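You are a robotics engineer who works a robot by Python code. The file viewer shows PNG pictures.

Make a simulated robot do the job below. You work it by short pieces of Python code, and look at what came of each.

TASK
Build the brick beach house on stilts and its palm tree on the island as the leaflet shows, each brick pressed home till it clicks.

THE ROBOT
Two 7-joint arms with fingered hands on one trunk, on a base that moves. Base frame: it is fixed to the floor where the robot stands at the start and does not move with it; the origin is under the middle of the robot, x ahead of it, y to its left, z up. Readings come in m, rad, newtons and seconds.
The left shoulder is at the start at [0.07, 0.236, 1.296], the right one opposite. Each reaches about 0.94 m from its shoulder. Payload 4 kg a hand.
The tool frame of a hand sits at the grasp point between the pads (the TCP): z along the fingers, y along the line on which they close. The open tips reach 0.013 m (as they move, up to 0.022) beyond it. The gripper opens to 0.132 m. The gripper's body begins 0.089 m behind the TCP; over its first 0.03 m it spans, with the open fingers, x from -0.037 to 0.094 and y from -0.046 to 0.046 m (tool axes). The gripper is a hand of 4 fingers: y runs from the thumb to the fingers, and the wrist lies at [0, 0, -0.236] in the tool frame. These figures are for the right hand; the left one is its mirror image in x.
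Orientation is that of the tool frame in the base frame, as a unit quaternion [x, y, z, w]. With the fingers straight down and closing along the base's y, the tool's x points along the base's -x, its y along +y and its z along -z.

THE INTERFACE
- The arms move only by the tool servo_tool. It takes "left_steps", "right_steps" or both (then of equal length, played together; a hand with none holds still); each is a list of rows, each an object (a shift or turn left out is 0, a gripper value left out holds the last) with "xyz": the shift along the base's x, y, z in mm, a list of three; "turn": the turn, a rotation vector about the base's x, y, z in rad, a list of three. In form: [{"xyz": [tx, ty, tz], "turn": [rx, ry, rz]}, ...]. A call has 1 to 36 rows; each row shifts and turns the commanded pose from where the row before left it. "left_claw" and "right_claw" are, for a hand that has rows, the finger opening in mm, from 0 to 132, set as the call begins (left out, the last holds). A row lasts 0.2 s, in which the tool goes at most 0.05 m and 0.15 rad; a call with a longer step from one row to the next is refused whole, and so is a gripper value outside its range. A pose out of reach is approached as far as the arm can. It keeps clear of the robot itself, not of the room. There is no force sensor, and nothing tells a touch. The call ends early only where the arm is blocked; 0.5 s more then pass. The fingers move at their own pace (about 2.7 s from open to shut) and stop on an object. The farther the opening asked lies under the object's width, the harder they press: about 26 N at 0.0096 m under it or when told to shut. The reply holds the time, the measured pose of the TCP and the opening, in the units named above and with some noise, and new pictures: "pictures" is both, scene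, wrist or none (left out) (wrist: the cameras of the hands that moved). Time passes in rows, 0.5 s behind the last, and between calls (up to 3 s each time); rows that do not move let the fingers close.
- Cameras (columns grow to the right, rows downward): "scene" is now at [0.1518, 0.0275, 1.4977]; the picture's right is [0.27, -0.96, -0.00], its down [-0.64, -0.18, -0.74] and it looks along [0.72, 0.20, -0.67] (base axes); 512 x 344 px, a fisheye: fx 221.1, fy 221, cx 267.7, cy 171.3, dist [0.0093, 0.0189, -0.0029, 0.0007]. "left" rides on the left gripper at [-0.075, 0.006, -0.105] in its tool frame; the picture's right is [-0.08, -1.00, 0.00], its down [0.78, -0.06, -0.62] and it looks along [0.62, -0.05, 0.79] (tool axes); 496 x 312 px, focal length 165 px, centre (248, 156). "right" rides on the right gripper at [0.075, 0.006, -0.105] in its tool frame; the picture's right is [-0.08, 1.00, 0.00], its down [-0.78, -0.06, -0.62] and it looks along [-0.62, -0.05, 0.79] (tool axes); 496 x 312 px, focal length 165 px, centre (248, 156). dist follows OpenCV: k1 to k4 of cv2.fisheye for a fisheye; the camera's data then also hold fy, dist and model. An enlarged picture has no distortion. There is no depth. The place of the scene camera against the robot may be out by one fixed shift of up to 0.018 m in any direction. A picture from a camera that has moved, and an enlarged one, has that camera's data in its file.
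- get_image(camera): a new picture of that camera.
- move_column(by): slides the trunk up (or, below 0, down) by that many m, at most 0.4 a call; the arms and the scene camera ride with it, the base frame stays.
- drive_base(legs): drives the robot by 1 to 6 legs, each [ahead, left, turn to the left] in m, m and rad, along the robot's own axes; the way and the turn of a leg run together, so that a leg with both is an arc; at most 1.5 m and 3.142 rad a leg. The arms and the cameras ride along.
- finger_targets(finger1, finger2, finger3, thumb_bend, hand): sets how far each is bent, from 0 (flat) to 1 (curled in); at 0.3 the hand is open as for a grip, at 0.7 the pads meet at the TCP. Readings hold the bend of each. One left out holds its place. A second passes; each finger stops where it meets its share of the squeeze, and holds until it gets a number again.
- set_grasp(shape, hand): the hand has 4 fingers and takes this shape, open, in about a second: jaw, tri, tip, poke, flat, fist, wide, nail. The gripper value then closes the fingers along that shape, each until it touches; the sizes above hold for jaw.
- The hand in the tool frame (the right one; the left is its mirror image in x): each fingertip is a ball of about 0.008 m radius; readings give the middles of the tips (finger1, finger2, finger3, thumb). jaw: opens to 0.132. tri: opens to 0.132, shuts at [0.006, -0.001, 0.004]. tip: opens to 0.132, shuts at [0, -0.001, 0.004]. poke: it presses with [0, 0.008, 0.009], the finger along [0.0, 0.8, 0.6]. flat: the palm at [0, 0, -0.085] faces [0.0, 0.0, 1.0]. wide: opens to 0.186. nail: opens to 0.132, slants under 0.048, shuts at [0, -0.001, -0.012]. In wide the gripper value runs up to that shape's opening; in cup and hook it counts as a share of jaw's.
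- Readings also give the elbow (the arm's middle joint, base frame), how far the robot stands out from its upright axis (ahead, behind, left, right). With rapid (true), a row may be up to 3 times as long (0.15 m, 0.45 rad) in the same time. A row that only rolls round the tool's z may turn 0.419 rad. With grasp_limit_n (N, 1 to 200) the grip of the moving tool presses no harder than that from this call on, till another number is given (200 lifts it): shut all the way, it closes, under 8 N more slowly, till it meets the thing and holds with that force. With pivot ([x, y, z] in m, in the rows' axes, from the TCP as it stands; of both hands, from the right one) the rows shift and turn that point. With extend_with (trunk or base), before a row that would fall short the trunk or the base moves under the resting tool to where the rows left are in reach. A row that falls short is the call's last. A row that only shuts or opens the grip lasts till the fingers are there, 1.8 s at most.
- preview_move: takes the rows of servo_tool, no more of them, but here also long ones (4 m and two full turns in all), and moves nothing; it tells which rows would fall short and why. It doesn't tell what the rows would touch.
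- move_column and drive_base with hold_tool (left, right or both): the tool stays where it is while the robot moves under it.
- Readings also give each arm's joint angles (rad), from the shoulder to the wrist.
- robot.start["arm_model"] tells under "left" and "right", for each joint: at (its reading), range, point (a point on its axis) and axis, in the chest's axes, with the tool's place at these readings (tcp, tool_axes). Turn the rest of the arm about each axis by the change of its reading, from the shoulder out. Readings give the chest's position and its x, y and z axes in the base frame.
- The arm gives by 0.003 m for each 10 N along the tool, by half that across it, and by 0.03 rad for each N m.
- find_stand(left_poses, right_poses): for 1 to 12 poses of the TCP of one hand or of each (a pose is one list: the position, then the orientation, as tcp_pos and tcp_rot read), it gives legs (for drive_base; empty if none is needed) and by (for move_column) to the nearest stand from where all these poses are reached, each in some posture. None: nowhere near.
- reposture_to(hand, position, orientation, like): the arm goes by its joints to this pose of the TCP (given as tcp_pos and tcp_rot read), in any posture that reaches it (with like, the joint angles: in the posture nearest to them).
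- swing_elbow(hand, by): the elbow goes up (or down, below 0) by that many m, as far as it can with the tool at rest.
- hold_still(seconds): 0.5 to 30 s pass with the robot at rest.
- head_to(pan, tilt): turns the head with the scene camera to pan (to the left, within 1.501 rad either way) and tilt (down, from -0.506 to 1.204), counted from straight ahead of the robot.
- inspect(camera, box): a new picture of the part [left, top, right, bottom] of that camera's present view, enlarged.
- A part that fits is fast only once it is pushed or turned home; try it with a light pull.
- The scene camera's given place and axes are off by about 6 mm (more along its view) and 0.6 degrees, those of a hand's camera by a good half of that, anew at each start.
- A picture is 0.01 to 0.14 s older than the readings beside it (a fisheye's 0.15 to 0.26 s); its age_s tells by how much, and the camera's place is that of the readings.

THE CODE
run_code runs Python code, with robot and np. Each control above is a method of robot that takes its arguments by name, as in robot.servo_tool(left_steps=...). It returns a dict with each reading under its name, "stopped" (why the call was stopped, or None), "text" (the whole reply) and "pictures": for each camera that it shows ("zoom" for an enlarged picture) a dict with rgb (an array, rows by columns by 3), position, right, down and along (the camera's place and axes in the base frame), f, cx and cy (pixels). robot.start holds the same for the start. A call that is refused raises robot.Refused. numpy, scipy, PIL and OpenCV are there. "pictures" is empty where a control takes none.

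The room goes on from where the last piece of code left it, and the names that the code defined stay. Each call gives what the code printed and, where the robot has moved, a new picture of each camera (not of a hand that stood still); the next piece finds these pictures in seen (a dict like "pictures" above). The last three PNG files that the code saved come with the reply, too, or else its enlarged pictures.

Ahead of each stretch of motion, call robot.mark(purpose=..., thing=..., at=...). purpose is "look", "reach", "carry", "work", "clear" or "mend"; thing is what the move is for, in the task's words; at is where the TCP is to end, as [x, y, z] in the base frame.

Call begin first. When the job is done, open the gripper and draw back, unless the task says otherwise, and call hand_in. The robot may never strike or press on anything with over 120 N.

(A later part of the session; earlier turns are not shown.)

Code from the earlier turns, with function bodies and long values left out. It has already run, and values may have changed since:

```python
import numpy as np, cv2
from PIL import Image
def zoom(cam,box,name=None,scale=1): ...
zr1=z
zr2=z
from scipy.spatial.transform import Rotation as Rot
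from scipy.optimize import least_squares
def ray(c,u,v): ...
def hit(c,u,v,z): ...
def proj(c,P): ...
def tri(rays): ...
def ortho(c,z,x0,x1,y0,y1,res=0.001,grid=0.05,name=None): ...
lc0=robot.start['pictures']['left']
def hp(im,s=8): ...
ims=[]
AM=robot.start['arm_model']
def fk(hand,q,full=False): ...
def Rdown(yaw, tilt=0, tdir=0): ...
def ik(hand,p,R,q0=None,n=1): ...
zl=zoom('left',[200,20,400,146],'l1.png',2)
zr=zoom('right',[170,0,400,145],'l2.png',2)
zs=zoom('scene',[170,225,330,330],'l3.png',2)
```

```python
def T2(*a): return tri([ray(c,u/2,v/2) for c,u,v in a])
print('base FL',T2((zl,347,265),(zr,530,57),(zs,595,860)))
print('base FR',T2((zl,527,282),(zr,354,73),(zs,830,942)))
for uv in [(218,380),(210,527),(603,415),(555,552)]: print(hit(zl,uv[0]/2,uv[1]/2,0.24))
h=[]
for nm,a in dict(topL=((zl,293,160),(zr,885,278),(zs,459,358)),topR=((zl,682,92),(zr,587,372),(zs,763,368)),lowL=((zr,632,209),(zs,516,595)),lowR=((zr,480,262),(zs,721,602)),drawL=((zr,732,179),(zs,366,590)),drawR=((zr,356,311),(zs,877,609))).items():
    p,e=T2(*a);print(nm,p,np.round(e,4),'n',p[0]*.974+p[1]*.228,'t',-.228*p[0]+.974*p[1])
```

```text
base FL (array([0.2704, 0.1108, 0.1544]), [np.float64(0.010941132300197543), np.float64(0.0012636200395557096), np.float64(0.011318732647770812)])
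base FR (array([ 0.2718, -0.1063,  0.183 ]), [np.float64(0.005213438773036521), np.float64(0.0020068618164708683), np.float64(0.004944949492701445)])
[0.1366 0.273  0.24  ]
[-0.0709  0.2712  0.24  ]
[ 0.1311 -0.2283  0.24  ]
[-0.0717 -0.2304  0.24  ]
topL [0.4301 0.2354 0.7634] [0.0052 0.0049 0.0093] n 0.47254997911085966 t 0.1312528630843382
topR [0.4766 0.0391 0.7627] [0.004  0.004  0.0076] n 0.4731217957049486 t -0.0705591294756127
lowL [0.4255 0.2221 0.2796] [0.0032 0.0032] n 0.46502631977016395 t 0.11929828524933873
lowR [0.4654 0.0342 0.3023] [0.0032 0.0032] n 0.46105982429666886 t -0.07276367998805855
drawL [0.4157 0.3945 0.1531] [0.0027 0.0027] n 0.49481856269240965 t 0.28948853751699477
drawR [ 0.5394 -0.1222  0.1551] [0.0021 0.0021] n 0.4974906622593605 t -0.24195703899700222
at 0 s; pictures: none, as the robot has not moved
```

```python
TH=0.235;nv=np.array([np.cos(TH),np.sin(TH)]);tv=np.array([-np.sin(TH),np.cos(TH)])
rough=dict(W1=(0.725,-0.275),W2=(0.98,0.072),W3=(0.555,0.48),W4=(0.86,0.58),S=(0.875,0.288),D1=(0.862,-0.133),D2=(0.67,0.345),Y1=(0.695,-0.057),Y2=(0.735,-0.10),T1=(0.955,0.40),T2=(0.785,0.345),T3=(0.80,0.28),T4=(0.72,-0.19),R1=(0.985,0.29),R2=(0.795,0.435),P=(1.098,-0.138),B1=(1.045,0.103),B2=(0.675,0.51),B3=(0.78,0.56),G1=(1.005,-0.097),G2=(0.58,0.375),plate=(0.835,0.09))
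def test_stand(n,t,phi,cz,names,yaws=(1.417,),z=0.95):
    b=n*nv+t*tv;h=TH+phi;Rb=Rot.from_euler('z',h)
    print('base',b,h)
    for k in names:
        p=Rb.inv().apply(np.r_[np.array(rough[k])-b,z-cz])
        for yw in yaws:
            q,e=ik('right',p,Rb.inv()*Rdown(yw),q0=[1.6,1.2,-0.8,1.0,-0.6,1.0,0.0],n=1)
            if e>1e-3: q,e=ik('right',p,Rb.inv()*Rdown(yw),n=6)
            T,Rt,pts=fk('right',q,True)
            print(k,yw,np.round(p,2),np.round(q,2),'err %.3f'%e,'elbow',np.round(pts[3],2))
test_stand(0.165,0.15,0.87,1.22,['plate'],(1.417,-1.724,0))
test_stand(0.165,0.15,0.87,1.22,list(rough))
```

```text
base [0.1255 0.1843] 1.105
plate 1.417 [ 0.23 -0.68 -0.27] [ 0.97  2.   -1.14  1.72 -1.42  0.22 -0.52] err 0.000 elbow [-0.02 -0.56  0.08]
plate -1.724 [ 0.23 -0.68 -0.27] [ 0.11  2.32 -1.    1.84 -0.59  0.53  2.93] err 0.000 elbow [ 0.06 -0.51  0.22]
plate 0 [ 0.23 -0.68 -0.27] [ 0.63  2.1  -1.03  1.77 -1.18  0.35  0.97] err 0.000 elbow [-0.01 -0.55  0.13]
base [0.1255 0.1843] 1.105
W1 1.417 [-0.14 -0.74 -0.27] [ 0.94  2.51 -1.82  1.45 -0.97  0.56 -1.26] err 0.000 elbow [-0.15 -0.46  0.15]
W2 1.417 [ 0.28 -0.81 -0.27] [-0.34  2.08 -0.71  1.12 -0.68  0.86 -0.44] err 0.000 elbow [ 0.14 -0.55  0.14]
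W3 1.417 [ 0.46 -0.25 -0.27] [ 1.91  0.88 -1.87  2.06 -1.44  0.17  0.85] err 0.000 elbow [ 0.3  -0.49  0.07]
W4 1.417 [ 0.68 -0.48 -0.27] [ 1.03  0.33  0.18  0.9   0.02 -1.96 -2.28] err 0.000 elbow [ 0.36 -0.35 -0.14]
S 1.417 [ 0.43 -0.62 -0.27] [-0.6   1.85  0.43  1.43 -1.42  0.25 -0.3 ] err 0.000 elbow [ 0.15 -0.57  0.07]
D1 1.417 [ 0.05 -0.8  -0.27] [-0.31  2.22 -1.71  1.43  0.57  0.73  0.  ] err 0.000 elbow [ 0.12 -0.53  0.18]
D2 1.417 [ 0.39 -0.41 -0.27] [-0.33  2.1   0.13  2.18 -1.08  0.27  0.5 ] err 0.000 elbow [ 0.15 -0.53  0.16]
Y1 1.417 [ 0.04 -0.62 -0.27] [ 1.31  2.54 -1.44  2.1  -1.45  0.17 -0.73] err 0.001 elbow [-0.19 -0.46  0.07]
Y2 1.417 [ 0.02 -0.67 -0.27] [ 0.25  2.52 -1.67  1.98 -0.23  0.52 -0.51] err 0.000 elbow [-0.   -0.46  0.26]
T1 1.417 [ 0.57 -0.64 -0.27] [ 1.76  0.7  -2.49  0.34 -1.42  0.8  -0.67] err 0.000 elbow [ 0.34 -0.45  0.03]
T2 1.417 [ 0.44 -0.52 -0.27] [ 2.43  1.29 -2.51  1.74 -1.45  0.2   0.04] err 0.000 elbow [ 0.16 -0.56  0.07]
T3 1.417 [ 0.39 -0.56 -0.27] [-0.11  1.9  -0.09  1.81 -1.3   0.27 -0.03] err 0.000 elbow [ 0.11 -0.57  0.11]
T4 1.417 [-0.07 -0.7  -0.27] [ 0.36  2.5  -1.9   1.82 -0.19  0.6  -0.68] err 0.000 elbow [-0.03 -0.47  0.24]
R1 1.417 [ 0.48 -0.72 -0.27] [ 1.88  0.96 -2.4   0.5  -1.44  0.59 -0.81] err 0.000 elbow [ 0.28 -0.51  0.04]
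R2 1.417 [ 0.52 -0.49 -0.27] [-0.77  2.28  0.36  1.56 -1.03  0.49  0.22] err 0.000 elbow [ 0.25 -0.49  0.15]
P 1.417 [ 0.15 -1.01 -0.27] [ 0.65  1.4   0.91  0.18 -0.   -1.49  2.94] err 0.058 elbow [ 0.1  -0.58 -0.02]
B1 1.417 [ 0.34 -0.86 -0.27] [-1.12  2.04 -0.14  0.48 -0.79  1.19 -0.58] err 0.000 elbow [ 0.22 -0.55  0.04]
B2 1.417 [ 0.54 -0.34 -0.27] [ 1.97  0.89 -2.03  1.67 -1.4   0.23  0.43] err 0.000 elbow [ 0.29 -0.49  0.08]
B3 1.417 [ 0.63 -0.42 -0.27] [ 1.87  0.69 -2.09  1.04 -1.41  0.36  0.01] err 0.000 elbow [ 0.34 -0.43  0.07]
G1 1.417 [ 0.14 -0.91 -0.27] [-0.46  1.83 -0.85  0.55 -0.68  1.18 -0.78] err 0.000 elbow [ 0.11 -0.58  0.05]
G2 1.417 [ 0.37 -0.32 -0.27] [-0.59  2.14  0.52  2.35 -1.13  0.22  0.83] err 0.000 elbow [ 0.2  -0.52  0.15]
plate 1.417 [ 0.23 -0.68 -0.27] [ 0.97  2.   -1.14  1.72 -1.42  0.22 -0.52] err 0.000 elbow [-0.02 -0.56  0.08]
at 0 s; pictures: none, as the robot has not moved
```

```python
for i in range(4):
    r=robot.get_image(camera='right');c=r['pictures']['right'];print(list(r.keys()),c['position'],c['along'],c['right'],r['text'])
r=robot.preview_move(right_steps=[{"xyz":[100,0,-50],"turn":[0,0,0.5]}]);print(r['text'])
import inspect as _i
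print([m for m in dir(robot) if not m.startswith('_')])
```

```text
['stopped', 'text', 'taken', 'pictures'] [ 0.3112 -0.1326  1.3192] [ 0.6147 -0.0464 -0.7875] [0.0757 0.9971 0.0003] taken
['stopped', 'text', 'taken', 'pictures'] [ 0.3112 -0.1326  1.3192] [ 0.6147 -0.0464 -0.7875] [0.0757 0.9971 0.0003] taken
['stopped', 'text', 'taken', 'pictures'] [ 0.3112 -0.1326  1.3192] [ 0.6147 -0.0464 -0.7875] [0.0757 0.9971 0.0003] taken
['stopped', 'text', 'taken', 'pictures'] [ 0.3112 -0.1326  1.3192] [ 0.6147 -0.0464 -0.7875] [0.0757 0.9971 0.0003] taken
every row is in reach
right fingertips at the last pose, as now bent (base frame): [[0.429, -0.086, 1.16], [0.449, -0.075, 1.16], [0.469, -0.064, 1.16], [0.521, -0.205, 1.161]]
['Refused', 'start']
at 0 s; pictures: scene
```

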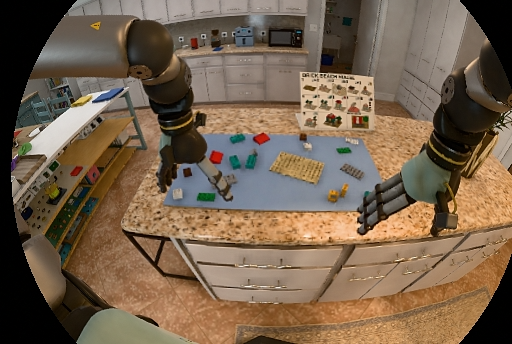

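```python
tiles0=[zoom('scene',[u,v,u+64,v+64]) for u in range(158,380,54) for v in (124,160)]
for cz in (1.296,1.22,1.16):
    out=[]
    for x in np.arange(0.70,0.78,0.004):
        q,e=ik('right',np.array([0.0666+(x-0.0666)*np.cos(-.87),-0.236+(x-0.0666)*np.sin(-.87),0.94-cz]),Rdown(0.3),q0=[1.8,1.0,-2.3,0.6,-1.3,0.6,-0.8])
        if e<0.0005: out.append(round(x-0.0666,3))
    print(cz,out[-1:],q)
b=0.165*nv+0.15*tv;h=TH+0.87
sh=b+Rot.from_euler('z',h).apply([0.0666,-0.236,0])[:2]
print(b,h,sh,{k:round(float(np.linalg.norm(np.array(v)-sh)),3) for k,v in rough.items()})
def mosaic(cs,z,x0,x1,y0,y1,res,grid=0.05,name=None):
    out=None
    for c in cs:
        im=ortho(c,z,x0,x1,y0,y1,res,None)
        m=cv2.erode((im.sum(2)>0).astype(np.uint8),np.ones((5,5)))>0
        if out is None: out=im*m[...,None]
        else: out[m]=im[m]
    out=np.ascontiguousarray(out.astype(np.uint8))
    for x in np.arange(np.ceil(x0/grid)*grid,x1,grid):
        r=int(round((x1-x)/res));cv2.line(out,(0,r),(8,r),(255,255,0),1);cv2.putText(out,'%.2f'%x,(10,r+4),0,0.4,(255,255,0),1)
    for y in np.arange(np.ceil(y0/grid)*grid,y1,grid):
        r=int(round((y1-y)/res));cv2.line(out,(r,0),(r,8),(255,255,0),1);cv2.putText(out,'%.2f'%y,(r-14,20),0,0.4,(255,255,0),1)
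    if name: Image.fromarray(out).save(name)
    return out
mosaic(tiles0,0.935,0.47,1.15,-0.32,0.66,0.0008,name='o1.png');
```

```text
1.296 [np.float64(0.653)] [ 1.5193  0.854  -2.5456  0.2406 -1.0035  0.9184 -0.5567]
1.22 [np.float64(0.645)] [ 1.7291  0.874  -2.5456  0.296  -1.2323  0.8126 -0.7339]
1.16 [] [ 1.8783  0.8768 -2.5456  0.3173 -1.3741  0.7288 -0.8335]
[0.1255 0.1843] 1.105 [0.3663 0.1378] {'W1': 0.547, 'W2': 0.617, 'W3': 0.391, 'W4': 0.663, 'S': 0.53, 'D1': 0.565, 'D2': 0.368, 'Y1': 0.382, 'Y2': 0.439, 'T1': 0.644, 'T2': 0.467, 'T3': 0.456, 'T4': 0.482, 'R1': 0.637, 'R2': 0.522, 'P': 0.782, 'B1': 0.68, 'B2': 0.484, 'B3': 0.591, 'G1': 0.68, 'G2': 0.319, 'plate': 0.471}
at 0 s; pictures: o1.png
```

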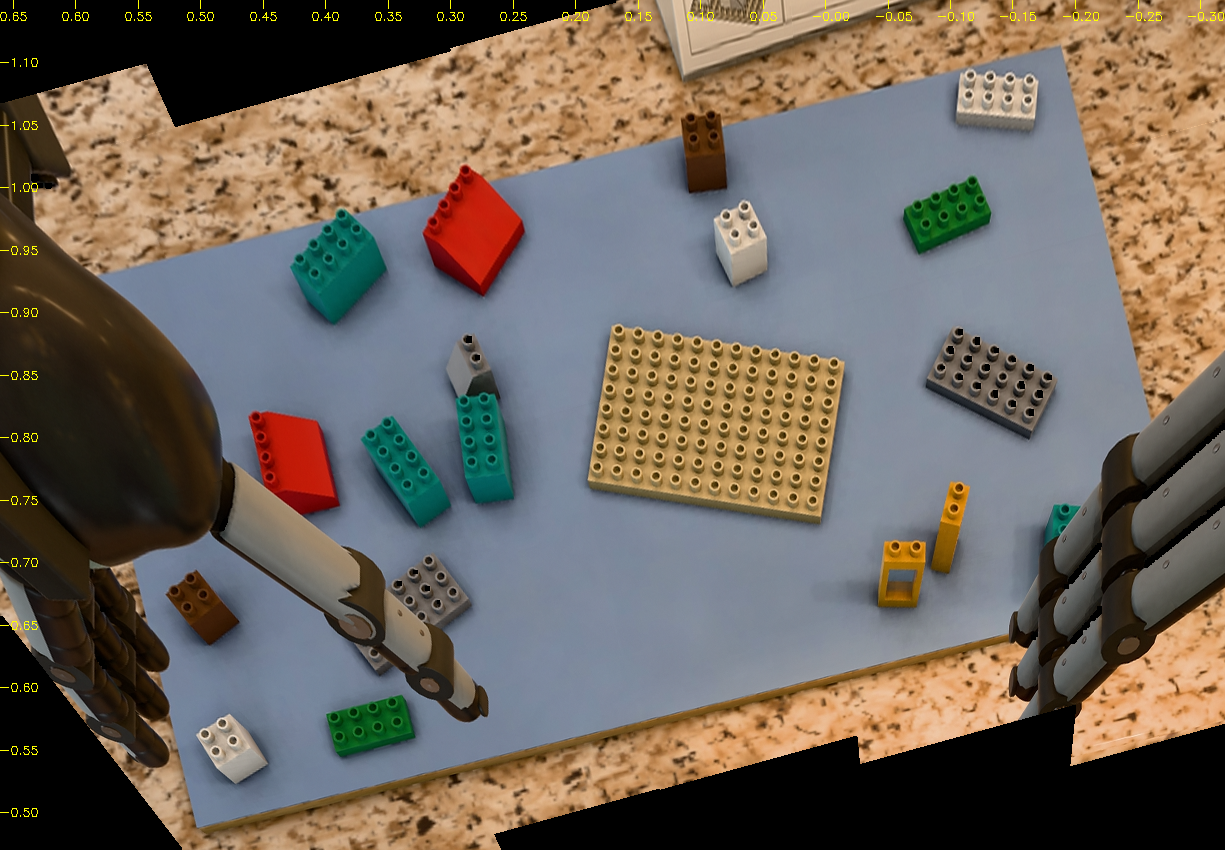

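```python
robot.mark(purpose='reach',thing='first white stilt brick',at=[0.54,0.47,0.95])
r=robot.drive_base(legs=[[0,0,1.105],[0.236,-0.0165,0]])
print(r['text'])
robot.mark(purpose='look',thing='bricks on the mat',at=list(map(float,r['right_tcp_pos'])))
r=robot.head_to(pan=-1.12,tilt=0.75)
print(r['text']);last=r
```

```text
clock: 5.4
left_tcp_pos: [0.0567, 0.6873, 1.1761]
left_tcp_rot: [-0.53, 0.848, 0.0, -0.002]
left_grip_width: 0.1318
left_shape: jaw
left_bend: [0.3, 0.3, 0.3, 0.3]
left_fingertips: [[-0.0225, 0.0736, 0.0056], [0.0001, 0.0743, 0.0051], [0.0229, 0.0744, 0.0051], [-0.0003, -0.0762, 0.0035]]
left_joint angles: [-0.229, 2.48, 0.518, 2.244, -1.004, 0.723, -1.892]
left_elbow: [-0.2033, 0.5397, 1.5665]
right_tcp_pos: [0.4122, 0.4894, 1.2135]
right_tcp_rot: [-0.53, 0.848, -0.001, -0.002]
right_grip_width: 0.1317
right_shape: jaw
right_bend: [0.3, 0.3, 0.3, 0.3]
right_fingertips: [[0.0228, 0.0735, 0.0051], [0.0003, 0.0741, 0.0049], [-0.0227, 0.0739, 0.0047], [0.0009, -0.0753, 0.0031]]
right_joint angles: [2.398, 0.628, -1.735, 2.182, -1.461, 0.733, 1.538]
right_elbow: [0.6147, 0.2717, 1.5148]
trunk travel left (down, up): [-0.775, 0.165]
robot x, y, heading: [0.119, 0.2052, 1.112]
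stands out: [0.506, 0.288, 0.518, 0.484]
chest position: [0.1199, 0.2088, 1.296]
chest axes: [[0.4389, 0.8985, -0.0033], [-0.8985, 0.4389, -0.0003], [0.0012, 0.0031, 1.0]]
head pan, tilt: [0.269, 0.73]
clock: 7.3
left_tcp_pos: [0.0564, 0.6868, 1.1763]
left_tcp_rot: [-0.53, 0.848, 0.0, -0.001]
left_grip_width: 0.1318
left_shape: jaw
left_bend: [0.3, 0.3, 0.3, 0.3]
left_fingertips: [[-0.0225, 0.0736, 0.0056], [0.0001, 0.0743, 0.0051], [0.0229, 0.0744, 0.0051], [-0.0003, -0.0762, 0.0035]]
left_joint angles: [-0.23, 2.48, 0.518, 2.243, -1.004, 0.723, -1.892]
left_elbow: [-0.2058, 0.5401, 1.565]
right_tcp_pos: [0.4119, 0.4889, 1.2137]
right_tcp_rot: [-0.53, 0.848, 0.0, -0.002]
right_grip_width: 0.1317
right_shape: jaw
right_bend: [0.3, 0.3, 0.3, 0.3]
right_fingertips: [[0.0228, 0.0735, 0.0051], [0.0003, 0.0741, 0.0049], [-0.0227, 0.0739, 0.0047], [0.0009, -0.0753, 0.0031]]
right_joint angles: [2.398, 0.628, -1.737, 2.18, -1.461, 0.731, 1.536]
right_elbow: [0.6147, 0.2717, 1.5148]
trunk travel left (down, up): [-0.775, 0.165]
robot x, y, heading: [0.119, 0.2051, 1.112]
stands out: [0.506, 0.288, 0.518, 0.484]
chest position: [0.1183, 0.2084, 1.2956]
chest axes: [[0.4389, 0.8985, -0.0026], [-0.8985, 0.4389, -0.0003], [0.0009, 0.0025, 1.0]]
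head pan, tilt: [-1.119, 0.75]
at 7 s; pictures: scene, right, left
```

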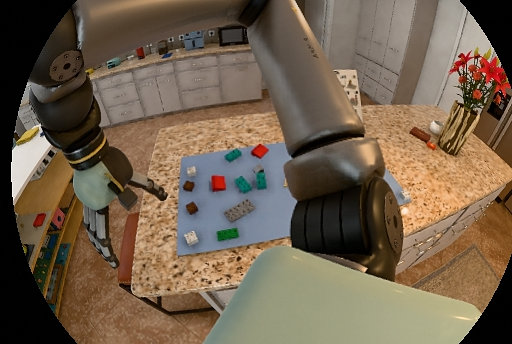

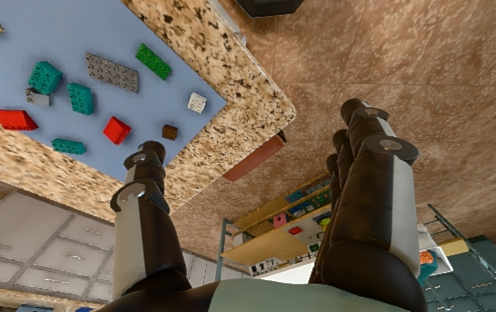

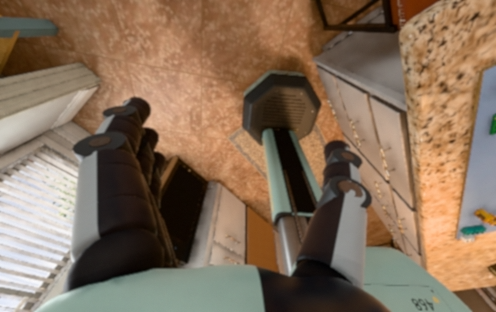

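```python
za=zoom('right',[126,40,226,102],'l1.png',2);print(za['f'])
zb=zoom('right',[140,85,240,147],'l2.png',2)
zc=zoom('right',[15,45,145,127],'l3.png',2)
tilesR1=[zoom('right',[u,v,u+100,v+62]) for u in (0,70,140) for v in (20,65,110)]
tiles1=[zoom('scene',[u,v,u+64,v+64]) for u in (172,226) for v in (138,192)]
```

```text
816.6
at 7 s; pictures: l1.png, l2.png, l3.png
```

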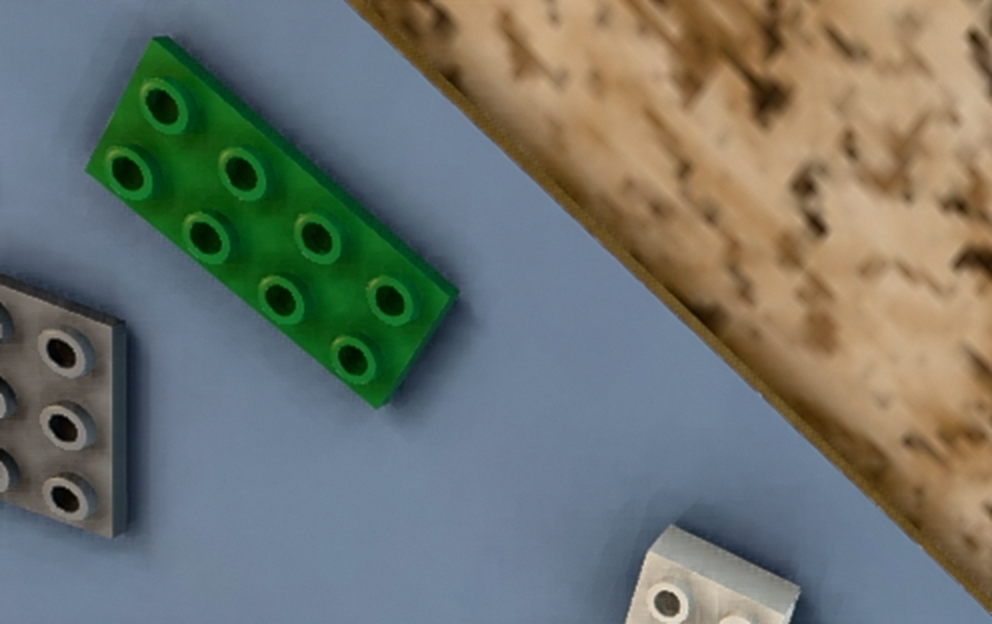

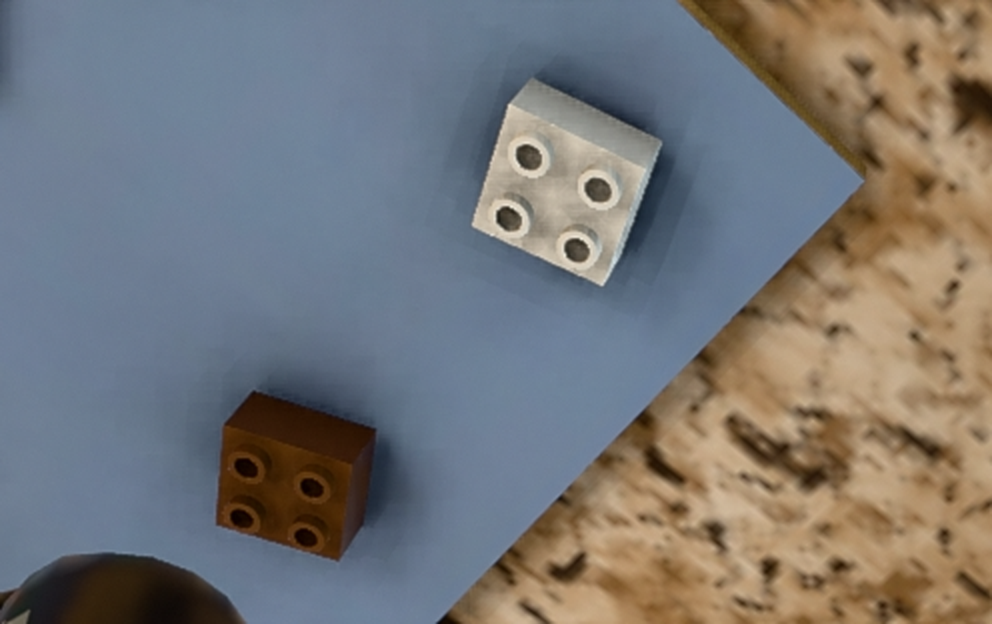

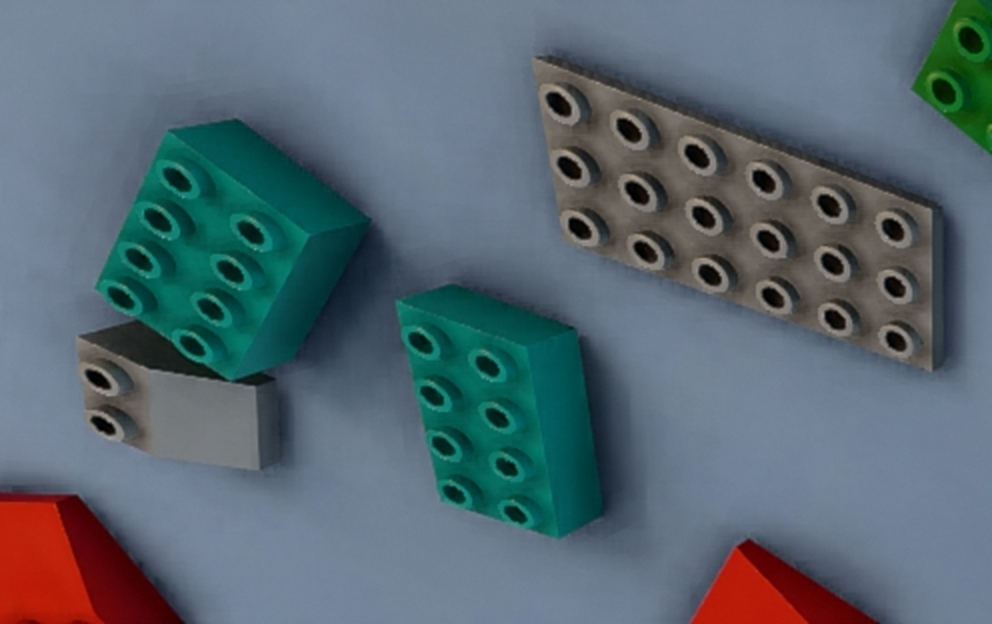

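```python
A=[(677,132),(718,122),(759,112),(801,102),(662,160),(703,150),(745,141),(787,130)]
B=[(163,105),(242,172),(317,237),(390,299),(128,172),(205,237),(281,299),(353,358)]
P=[]
for a,b_ in zip(A,B):
    p,e=T2((zr2,*a),(za,*b_));P.append(p);print(p,e[0])
P=np.array(P);print(np.linalg.norm(P[3]-P[0])/3,np.linalg.norm(P[7]-P[4])/3,np.linalg.norm(P[:4]-P[4:],axis=1))
zt=P[:,2].mean()
Q=np.array([hit(za,u/2,v/2,zt) for u,v in B]);print(np.linalg.norm(Q[3]-Q[0])/3,np.linalg.norm(Q[7]-Q[4])/3,np.linalg.norm(Q[:4]-Q[4:],axis=1))
for nm,a in dict(W4=((zr2,748,493),(zr2,748,493)),).items(): pass
mosaic(tilesR1,zt,0.47,1.0,0.2,0.66,0.0006,name='o1.png');
```

```text
[0.5672 0.3523 0.9441] 0.00017421779554680956
[0.5631 0.3677 0.9441] 0.0002039036265681763
[0.5593 0.3831 0.9439] 0.0002989774909136387
[0.5554 0.3985 0.9438] 0.00025337491300782115
[0.5831 0.3561 0.9432] 0.00016253246569475726
[0.579  0.3715 0.9435] 0.0004304467582491011
[0.5748 0.3871 0.9439] 0.00024016119861214262
[0.5704 0.4025 0.9439] 0.0005176229788048585
0.015887572447596 0.016044419203259778 [0.0164 0.0163 0.016  0.0155]
0.015910343204167756 0.015928829055630582 [0.016  0.0163 0.0159 0.0159]
at 7 s; pictures: o1.png
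```

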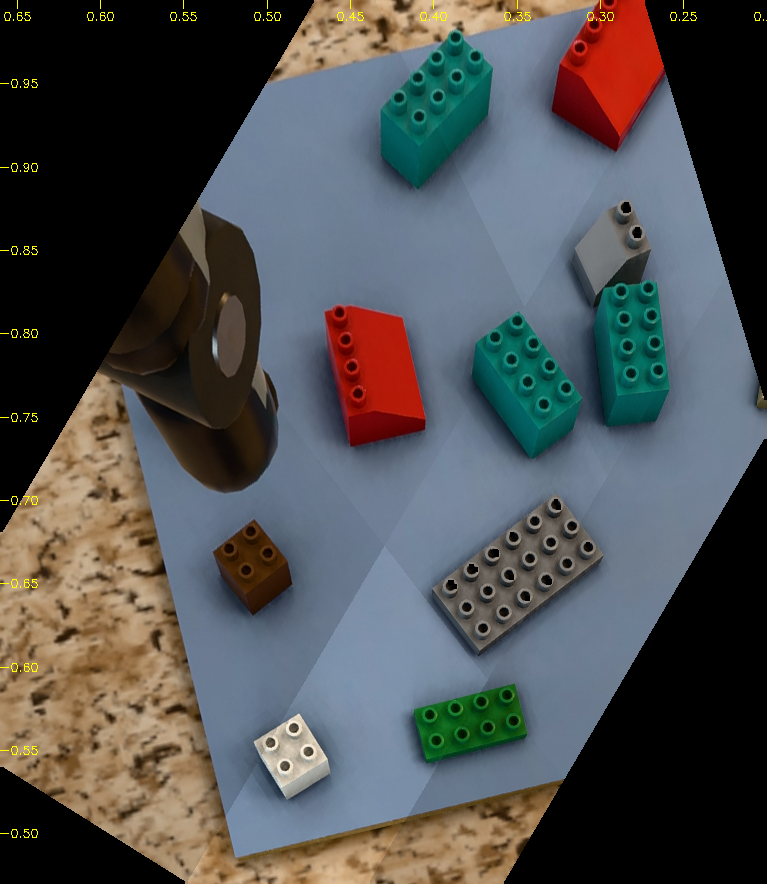

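```python
from scipy.ndimage import map_coordinates, gaussian_filter
PI=0.016
GEO=dict(ro=0.0047,ri=0.0029,hs=0.0040,gap=0.0002,Hb=0.0192,Hp=0.0064,lip=0.0035)
class Part:
    # local frame: origin at the middle of the underside; x along nx, y along ny. slopes: studs on the -x column
    def __init__(s,name,nx,ny,h,kind='box',p=(0,0,0),yaw=0):
        s.name,s.nx,s.ny,s.h,s.kind=name,nx,ny,h,kind;s.p=np.array(p,float);s.R=Rot.from_euler('z',yaw)
    @property
    def H(s): return {'b':GEO['Hb'],'p':GEO['Hp'],'w':2*GEO['Hb']}[s.h]
    @property
    def yaw(s): m=s.R.as_matrix();return np.arctan2(m[1,0],m[0,0])
    def copy(s):
        c=Part(s.name,s.nx,s.ny,s.h,s.kind,s.p.copy());c.R=s.R;return c
    def studs(s):
        xs=[0] if s.kind=='slope' else range(s.nx)
        return np.array([[(i-(s.nx-1)/2)*PI,(j-(s.ny-1)/2)*PI] for i in xs for j in range(s.ny)])
    def profile(s):
        a=s.nx*PI/2-GEO['gap']/2;H=s.H
        if s.kind=='slope': return [(-a,0),(a,0),(a,GEO['lip']),(-s.nx*PI/2+PI,H),(-a,H)]
        return [(-a,0),(a,0),(a,H),(-a,H)]
    def planes(s):
        pr=s.profile();b=s.ny*PI/2-GEO['gap']/2;N=[[0,1,0],[0,-1,0]];D=[b,b]
        for k in range(len(pr)):
            p,q=np.array(pr[k]),np.array(pr[(k+1)%len(pr)]);d=q-p;n=np.array([d[1],-d[0]]);n/=np.linalg.norm(n)
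            N.append([n[0],0,n[1]]);D.append(n@p)
        return np.array(N,float),np.array(D)
    def samples(s,step=0.0015,na=14):
        pr=s.profile();b=s.ny*PI/2-GEO['gap']/2;E=[]
        for k in range(len(pr)):
            p,q=pr[k],pr[(k+1)%len(pr)]
            for y in (-b,b):E.append(((p[0],y,p[1]),(q[0],y,q[1])))
            E.append(((p[0],-b,p[1]),(p[0],b,p[1])))
        P=[];T=[];K=[];C=[]
        for p,q in E:
            p,q=np.array(p),np.array(q);L=np.linalg.norm(q-p);n=max(1,int((L-0.002)/step))
            for t in (np.linspace(0.001/L,1-0.001/L,n) if n>1 else [0.5]):
                P.append(p+(q-p)*t);T.append((q-p)/L);K.append(3 if p[2]==0 and q[2]==0 else 0);C.append(p*0)
        an=np.arange(na)*2*np.pi/na
        for c in s.studs():
            for k,r_ in ((1,GEO['ri']),(2,GEO['ro'])):
                for a in an:
                    P.append([c[0]+r_*np.cos(a),c[1]+r_*np.sin(a),s.H+GEO['hs']]);T.append([-np.sin(a),np.cos(a),0]);K.append(k);C.append([c[0],c[1],s.H+GEO['hs']])
        return np.array(P),np.array(T),np.array(K),np.array(C)
    def w(s,P): return s.R.apply(P)+s.p
    def occl(s,Pw,cam,m=0.0):
        P=s.R.inv().apply(Pw-s.p);o=s.R.inv().apply(cam-s.p);d=o-P;d/=np.linalg.norm(d,axis=1)[:,None]
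        N,D=s.planes();D=D-0.00005+m
        num=D[None]-P@N.T;den=d@N.T
        with np.errstate(all='ignore'): t=num/den
        t0=np.maximum(np.where(den<0,t,-np.inf).max(1),0.0002+2*m);t1=np.where(den>0,t,np.inf).min(1)
        oc=t0<t1
        S=s.studs();dz=np.where(np.abs(d[:,2])<1e-6,1e-6,d[:,2])
        ta=(s.H-P[:,2])/dz;tb=(s.H+GEO['hs']-0.0001-P[:,2])/dz;lo=np.maximum(np.minimum(ta,tb),0);hi=np.maximum(ta,tb)
        ok=(hi>lo)&~oc
        if ok.any():
            i=np.where(ok)[0];rel=S[None]-P[i,None,:2];dd=d[i,:2]
            tt=np.clip((rel*dd[:,None]).sum(2)/((dd**2).sum(1)[:,None]+1e-12),lo[i,None],hi[i,None])
            oc[i]|=(np.linalg.norm(rel-tt[...,None]*dd[:,None],axis=2)<GEO['ro']+0.0004).any(1)
        return oc
def prep(c,sig=0.8):
    if 'g' not in c: c['g']=gaussian_filter(np.sqrt(c['rgb'].astype(np.float32)+4)*16,(sig,sig,0))
    return c['g']
def samp(c,uv):
    g=prep(c);u=(uv[...,0]-0.5).astype(np.float32);v=(uv[...,1]-0.5).astype(np.float32)
    return cv2.remap(g,u,v,cv2.INTER_LINEAR,borderMode=cv2.BORDER_REPLICATE)
def visible(c,Pw,occ):
    uv=proj(c,Pw);h,w=c['rgb'].shape[:2]
    ok=(uv[:,0]>4)&(uv[:,0]<w-4)&(uv[:,1]>4)&(uv[:,1]<h-4)&((Pw-c['position'])@c['along']>0.02)
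    if 'mask' in c:
        i=np.where(ok)[0];ok[i]=c['mask'][uv[i,1].astype(int),uv[i,0].astype(int)]
    for o in occ:
        i=np.where(ok)[0]
        if len(i): ok[i]=~o.occl(Pw[i],np.array(c['position']))
    return ok
def normals(c,Pw,Tw,Cw,K):
    uv=proj(c,Pw);t=proj(c,Pw+Tw*1e-4)-uv;t/=np.linalg.norm(t,axis=1)[:,None]+1e-12;n=np.c_[t[:,1],-t[:,0]]
    s=np.sign(((uv-proj(c,Cw))*n).sum(1));n*=np.where((K==1)|(K==2),s,1)[:,None]
    return uv,n
def strength(G,K):
    lum=G.sum(-1)/np.sqrt(3);mag=np.linalg.norm(G,axis=-1);K=K.reshape((-1,)+(1,)*(lum.ndim-1))
    return np.where(K==1,np.maximum(lum,0),np.where(K==2,np.maximum(-lum,0),mag))
def match(c,Pw,Tw,Cw,K,Lmm):
    uv,n=normals(c,Pw,Tw,Cw,K);dep=np.median((Pw-c['position'])@c['along']);L=max(2.0,Lmm*1e-3*c['f']/dep)
    s=np.arange(-np.ceil(L)-1,np.ceil(L)+1.1,0.5)
    pr=samp(c,uv[:,None]+s[None,:,None]*n[:,None]);G=(pr[:,2:]-pr[:,:-2]);s=s[1:-1]
    m=strength(G,K);pk=np.zeros_like(m,bool);pk[:,1:-1]=(m[:,1:-1]>=m[:,2:])&(m[:,1:-1]>m[:,:-2])
    sc=np.where(pk,np.sqrt(m)*np.exp(-(s/L)**2),0);j=np.clip(sc.argmax(1),1,len(s)-2);i=np.arange(len(j))
    a,b,d=m[i,j-1],m[i,j],m[i,j+1];off=s[j]+0.5*np.clip(0.5*(a-d)/np.minimum(a-2*b+d,-1e-6),-1,1)
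    w=np.where(sc[i,j]>0,np.clip((b-1.5)/8,0,1),0)*np.where(K==3,0.4,1)
    return uv+off[:,None]*n,n,w,dep/c['f']
def gather(parts):
    S=[p.samples() for p in parts]
    return (np.vstack([p.w(s[0]) for p,s in zip(parts,S)]),np.vstack([p.R.apply(s[1]) for p,s in zip(parts,S)]),np.vstack([p.w(s[3]) for p,s in zip(parts,S)]),np.concatenate([s[2] for s in S]))
def moveparts(parts,x,o):
    dR=Rot.from_rotvec(x[3:6])
    for p in parts: p.p=dR.apply(p.p-o)+o+x[:3];p.R=dR*p.R
def coarse(parts,cams,occ=(),rng=0.005,step=0.0007,yaws=(0,),zs=(0,)):
    Pw,Tw,Cw,K=gather(parts);o=parts[0].p.copy();g=np.arange(-rng,rng+1e-9,step);D=np.array([[a,b,z] for a in g for b in g for z in zs]);best=(-1,None)
    V=[np.where(visible(c,Pw,list(parts)+list(occ)))[0] for c in cams];V=[v[::max(1,len(v)//500)] for v in V]
    for y in yaws:
        R=Rot.from_euler('z',y);tot=np.zeros(len(D))
        for c,v in zip(cams,V):
            if len(v)<5: continue
            P=R.apply(Pw[v]-o)+o;uv,n=normals(c,P,R.apply(Tw[v]),R.apply(Cw[v]-o)+o,K[v])
            h=max(1.0,0.0005*c['f']/np.median((P-c['position'])@c['along']))
            U=proj(c,(P[:,None]+D[None]).reshape(-1,3)).reshape(len(v),len(D),2)
            G=samp(c,U+h*n[:,None])-samp(c,U-h*n[:,None]);tot+=np.sqrt(np.minimum(strength(G,K[v]),40)).sum(0)
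        if tot.max()>best[0]: best=(tot.max(),np.r_[D[tot.argmax()],0,0,y])
    moveparts(parts,best[1],o);return best[1]
def fit(parts,cams,occ=(),free=(0,1,5),Ls=(1.5,1.0,0.7,0.5,0.5),prior=None):
    # rigid fit of a group of parts; prior: sigmas for the six values about the pose at the call
    free=list(free);tot=np.zeros(6)
    for L in Ls:
        Pw,Tw,Cw,K=gather(parts);o=parts[0].p.copy();M=[]
        for c in cams:
            v=np.where(visible(c,Pw,list(parts)+list(occ)))[0]
            if len(v)<5: continue
            q,n,w,mm=match(c,Pw[v],Tw[v],Cw[v],K[v],L);M.append((c,Pw[v],q,n,w,mm,K[v]))
        if not M: return None
        def res(x):
            X=np.zeros(6);X[free]=x;R=Rot.from_rotvec(X[3:])
            return np.concatenate([((proj(c,R.apply(P-o)+o+X[:3])-q)*n).sum(1)*mm*1e3 for c,P,q,n,w,mm,k in M])
        W=np.concatenate([m[4] for m in M]);x=np.zeros(len(free))
        for it in range(4):
            r_=res(x);J=np.array([(res(x+1e-5*e)-r_)/1e-5 for e in np.eye(len(free))]).T
            w=W/(1+(r_/(0.35*L))**2)**(1 if it<2 else 2);A=J.T@(J*w[:,None])/0.5**2;b=-J.T@(w*r_)/0.5**2
            if prior is not None:
                pr=1/np.array(prior)[free]**2;A=A+np.diag(pr);b=b-pr*(tot[free]+x)
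            x=x+np.linalg.solve(A+1e-3*np.eye(len(free)),b)
        X=np.zeros(6);X[free]=x;moveparts(parts,X,o);tot+=X
    r_=res(x);inl=(np.abs(r_)<0.3)&(W>0.2)
    return dict(n=len(r_),inl=round(inl.mean(),2),rms=round(float(np.sqrt(np.mean(r_[inl]**2))),3),sd=np.sqrt(np.diag(np.linalg.inv(A+1e-3*np.eye(len(free)))))*1e3,M=M,r=r_,W=W,d=tot)
def overlay(c,parts,occ=(),scale=2,name=None,col=(255,0,255)):
    im=cv2.resize(c['rgb'],None,fx=scale,fy=scale,interpolation=cv2.INTER_CUBIC)
    Pw,Tw,Cw,K=gather(parts);v=visible(c,Pw,list(parts)+list(occ))
    for u in proj(c,Pw[v])*scale-0.5: cv2.circle(im,(int(u[0]*16),int(u[1]*16)),14,col,-1,cv2.LINE_AA,4)
    if name: Image.fromarray(im).save(name)
    return im
def rep(p,f=None):
    e=p.R.as_euler('ZYX');print(p.name,np.round(p.p*1e3,2),'ypr deg',np.round(np.degrees(e),2),*( [{k:(np.round(f[k],2) if k=='sd' else f[k]) for k in ('n','inl','rms','sd')}] if f else []))
ZM=0.9335
G2=Part('G2',4,2,'p',p=[*P.mean(0)[:2],ZM],yaw=np.arctan2(*(P[3]-P[0])[[1,0]]))
f=fit([G2],[za],free=range(6));rep(G2,f);overlay(za,[G2],name='l1.png')
c=np.mean([hit(zb,u/2,v/2,ZM+0.0232) for u,v in [(529,157),(598,188),(509,217),(577,248)]],0);d=hit(zb,598/2,188/2,ZM+0.0232)-hit(zb,529/2,157/2,ZM+0.0232)
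W3=Part('W3',2,2,'b',p=[c[0],c[1],ZM],yaw=np.arctan2(d[1],d[0]))
f=fit([W3],[zb],free=(0,1,2,5));rep(W3,f);overlay(zb,[W3],name='l2.png');
```

```text
G2 [569.96 377.38 931.97] ypr deg [104.5   -0.53   1.43] {'n': 410, 'inl': np.float64(0.77), 'rms': 0.123, 'sd': array([0.61, 0.2 , 1.11, 8.46, 8.46, 3.95])}
W3 [546.62 485.13 931.81] ypr deg [121.83   0.     0.  ] {'n': 259, 'inl': np.float64(0.89), 'rms': 0.102, 'sd': array([0.54, 0.18, 1.14, 4.61])}
at 7 s; pictures: l1.png, l2.png
```

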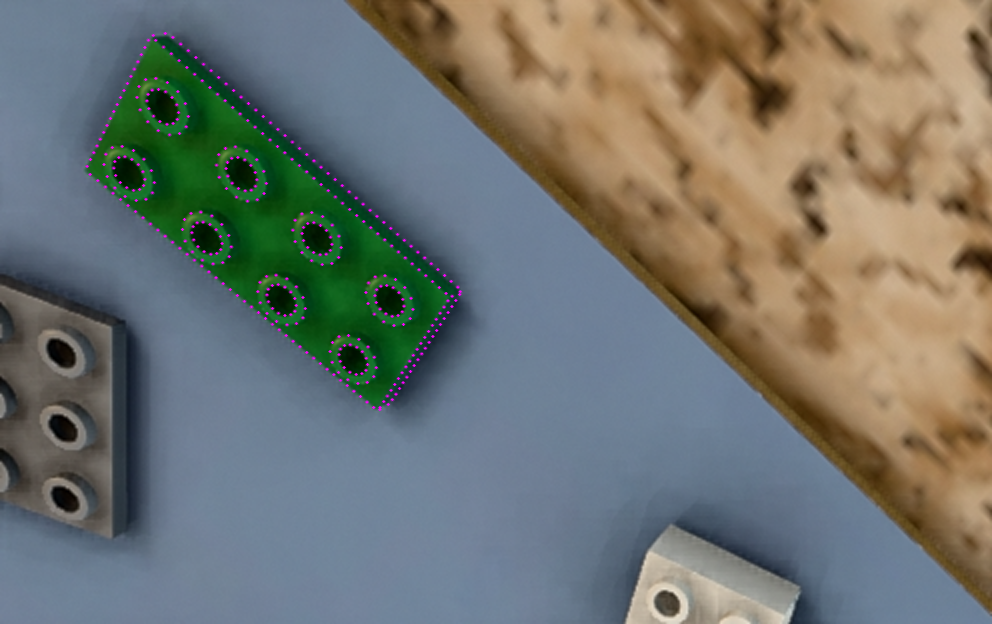

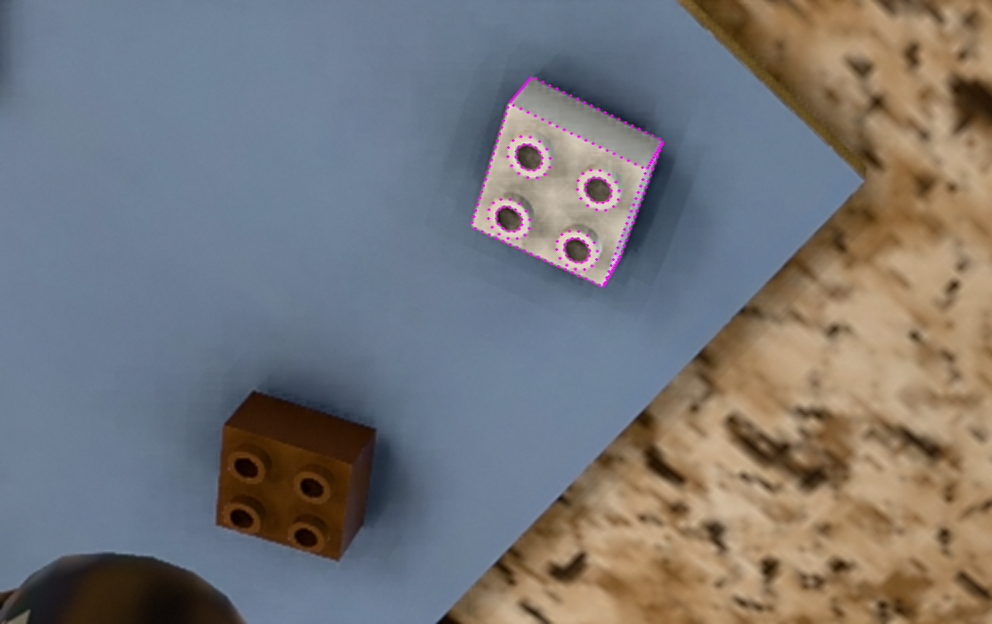

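```python
ZM=0.9325
def mk(name,x,y,deg):
    k=name[0];d={'W':(2,2,'b'),'B':(2,2,'b'),'T':(4,2,'b'),'D':(6,3,'p'),'G':(4,2,'p'),'P':(4,2,'p'),'Y':(2,1,'w'),'R':(3,4,'b','slope'),'S':(2,2,'b','slope'),'I':(12,8,'p')}[k]
    return Part(name,*d,p=[x,y,ZM],yaw=np.radians(deg)) if len(d)==4 else Part(name,*d,'box',p=[x,y,ZM],yaw=np.radians(deg))
init=dict(W1=(0.705,-0.268,15),W2=(0.955,0.075,25),W3=(0.5466,0.485,122),W4=(0.85,0.57,40),S=(0.852,0.29,115),D1=(0.848,-0.125,-115),D2=(0.655,0.349,-52),Y1=(0.68,-0.045,-90),Y2=(0.715,-0.085,-12),T1=(0.935,0.398,-43),T2=(0.77,0.344,36),T3=(0.788,0.279,8),T4=(0.71,-0.183,0),R1=(0.965,0.285,-125),R2=(0.776,0.433,-76),P=(1.075,-0.128,-95),B1=(1.02,0.108,5),B2=(0.662,0.507,38),B3=(0.77,0.555,10),G1=(0.985,-0.088,-65),G2=(0.57,0.377,104.5),I=(0.817,0.096,-98.8))
parts={k:mk(k,*v) for k,v in init.items()}
def bestcam(p,cs):
    sc=[]
    for c in cs:
        Pw=gather([p])[0];sc.append(visible(c,Pw,[]).mean()*(1+1e-5*c['f']))
    return cs[int(np.argmax(sc))],max(sc)
def crop(c,p,size=200,occ=()):
    im=overlay(c,[p],occ,3);u=proj(c,gather([p])[0])*3;m=(u.min(0)+u.max(0))/2;h=int((u.max(0)-u.min(0)).max()*0.62)
    out=cv2.resize(cv2.getRectSubPix(im,(2*h,2*h),(float(m[0]),float(m[1]))),(size,size),interpolation=cv2.INTER_AREA);cv2.putText(out,p.name,(3,14),0,0.5,(255,255,0),1);return out
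def sheet(ims,n,name):
    ims=list(ims)
    while len(ims)%n: ims.append(ims[0]*0)
    Image.fromarray(np.vstack([np.hstack(ims[i:i+n]) for i in range(0,len(ims),n)])).save(name)
ims=[]
for k,p in parts.items():
    cs=[zr1] if k in ('W1','W2','D1','Y1','Y2','T4','P','B1','G1','I') else [zr2] if k in('W4','B3') else tilesR1
    c,s=bestcam(p,cs)
    coarse([p],[c],rng=0.007 if k=='I' else 0.016,step=0.001,yaws=np.radians(np.arange(-45,46,4) if k[0] in 'WB' else [-1,0,1] if k=='I' else np.arange(-12,13,3)))
    f=fit([p],[c],Ls=(2,1.5,1,1));rep(p,f);ims.append(crop(c,p))
sheet(ims,6,'o1.png')
```

```text
W1 [ 710.56 -263.4   932.5 ] ypr deg [10.83  0.    0.  ] {'n': 251, 'inl': np.float64(0.41), 'rms': 0.14, 'sd': array([0.11, 0.08, 6.42])}
W2 [959.49  79.23 932.5 ] ypr deg [26.19  0.    0.  ] {'n': 247, 'inl': np.float64(0.25), 'rms': 0.16, 'sd': array([0.22, 0.12, 7.75])}
W3 [546.28 485.03 932.5 ] ypr deg [121.78   0.     0.  ] {'n': 259, 'inl': np.float64(0.88), 'rms': 0.116, 'sd': array([0.06, 0.05, 4.06])}
W4 [837.86 558.9  932.5 ] ypr deg [18.63  0.    0.  ] {'n': 238, 'inl': np.float64(0.39), 'rms': 0.169, 'sd': array([0.13, 0.11, 6.56])}
S [849.5  293.69 932.5 ] ypr deg [113.3   0.    0. ] {'n': 197, 'inl': np.float64(0.44), 'rms': 0.185, 'sd': array([0.12, 0.08, 8.12])}
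D1 [ 853.75 -126.89  932.5 ] ypr deg [-116.65    0.      0.  ] {'n': 747, 'inl': np.float64(0.37), 'rms': 0.152, 'sd': array([0.07, 0.06, 2.14])}
D2 [660.93 348.71 932.5 ] ypr deg [-52.45   0.     0.  ] {'n': 580, 'inl': np.float64(0.91), 'rms': 0.136, 'sd': array([0.04, 0.03, 1.11])}
Y1 [679.47 -50.07 932.5 ] ypr deg [-89.86   0.     0.  ] {'n': 204, 'inl': np.float64(0.32), 'rms': 0.138, 'sd': array([ 0.14,  0.1 , 10.05])}
Y2 [716.67 -88.67 932.5 ] ypr deg [-12.87   0.     0.  ] {'n': 207, 'inl': np.float64(0.29), 'rms': 0.156, 'sd': array([0.17, 0.1 , 7.23])}
T1 [935.75 399.1  932.5 ] ypr deg [-42.98   0.     0.  ] {'n': 411, 'inl': np.float64(0.62), 'rms': 0.166, 'sd': array([0.07, 0.05, 2.95])}
T2 [769.82 344.8  932.5 ] ypr deg [36.06  0.    0.  ] {'n': 419, 'inl': np.float64(0.73), 'rms': 0.141, 'sd': array([0.05, 0.04, 2.07])}
T3 [788.4  281.33 932.5 ] ypr deg [6.92 0.   0.  ] {'n': 400, 'inl': np.float64(0.82), 'rms': 0.135, 'sd': array([0.06, 0.03, 1.76])}
T4 [ 703.87 -186.48  932.5 ] ypr deg [-3.81  0.    0.  ] {'n': 427, 'inl': np.float64(0.33), 'rms': 0.171, 'sd': array([0.09, 0.07, 3.2 ])}
R1 [964.74 289.74 932.5 ] ypr deg [-121.56    0.      0.  ] {'n': 268, 'inl': np.float64(0.56), 'rms': 0.154, 'sd': array([0.1 , 0.06, 3.23])}
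R2 [779.02 434.76 932.5 ] ypr deg [-77.04   0.     0.  ] {'n': 387, 'inl': np.float64(0.5), 'rms': 0.168, 'sd': array([0.09, 0.05, 2.09])}
P [1087.87 -131.    932.5 ] ypr deg [-94.27   0.     0.  ] {'n': 383, 'inl': np.float64(0.34), 'rms': 0.136, 'sd': array([0.14, 0.1 , 6.47])}
B1 [1034.03  109.06  932.5 ] ypr deg [8.46 0.   0.  ] {'n': 246, 'inl': np.float64(0.3), 'rms': 0.159, 'sd': array([0.22, 0.1 , 7.62])}
B2 [660.43 508.81 932.5 ] ypr deg [38.09  0.    0.  ] {'n': 255, 'inl': np.float64(0.65), 'rms': 0.145, 'sd': array([0.07, 0.06, 4.71])}
B3 [760.84 549.59 932.5 ] ypr deg [-11.45   0.     0.  ] {'n': 242, 'inl': np.float64(0.3), 'rms': 0.179, 'sd': array([0.12, 0.15, 7.63])}
G1 [992.42 -89.96 932.5 ] ypr deg [-65.77   0.     0.  ] {'n': 384, 'inl': np.float64(0.25), 'rms': 0.15, 'sd': array([0.12, 0.11, 5.86])}
G2 [570.05 377.39 932.5 ] ypr deg [104.39   0.     0.  ] {'n': 385, 'inl': np.float64(0.72), 'rms': 0.123, 'sd': array([0.04, 0.04, 2.27])}
I [818.52  98.53 932.5 ] ypr deg [-98.72   0.     0.  ] {'n': 2965, 'inl': np.float64(0.23), 'rms': 0.165, 'sd': array([0.05, 0.03, 0.7 ])}
at 7 s; pictures: o1.png
```

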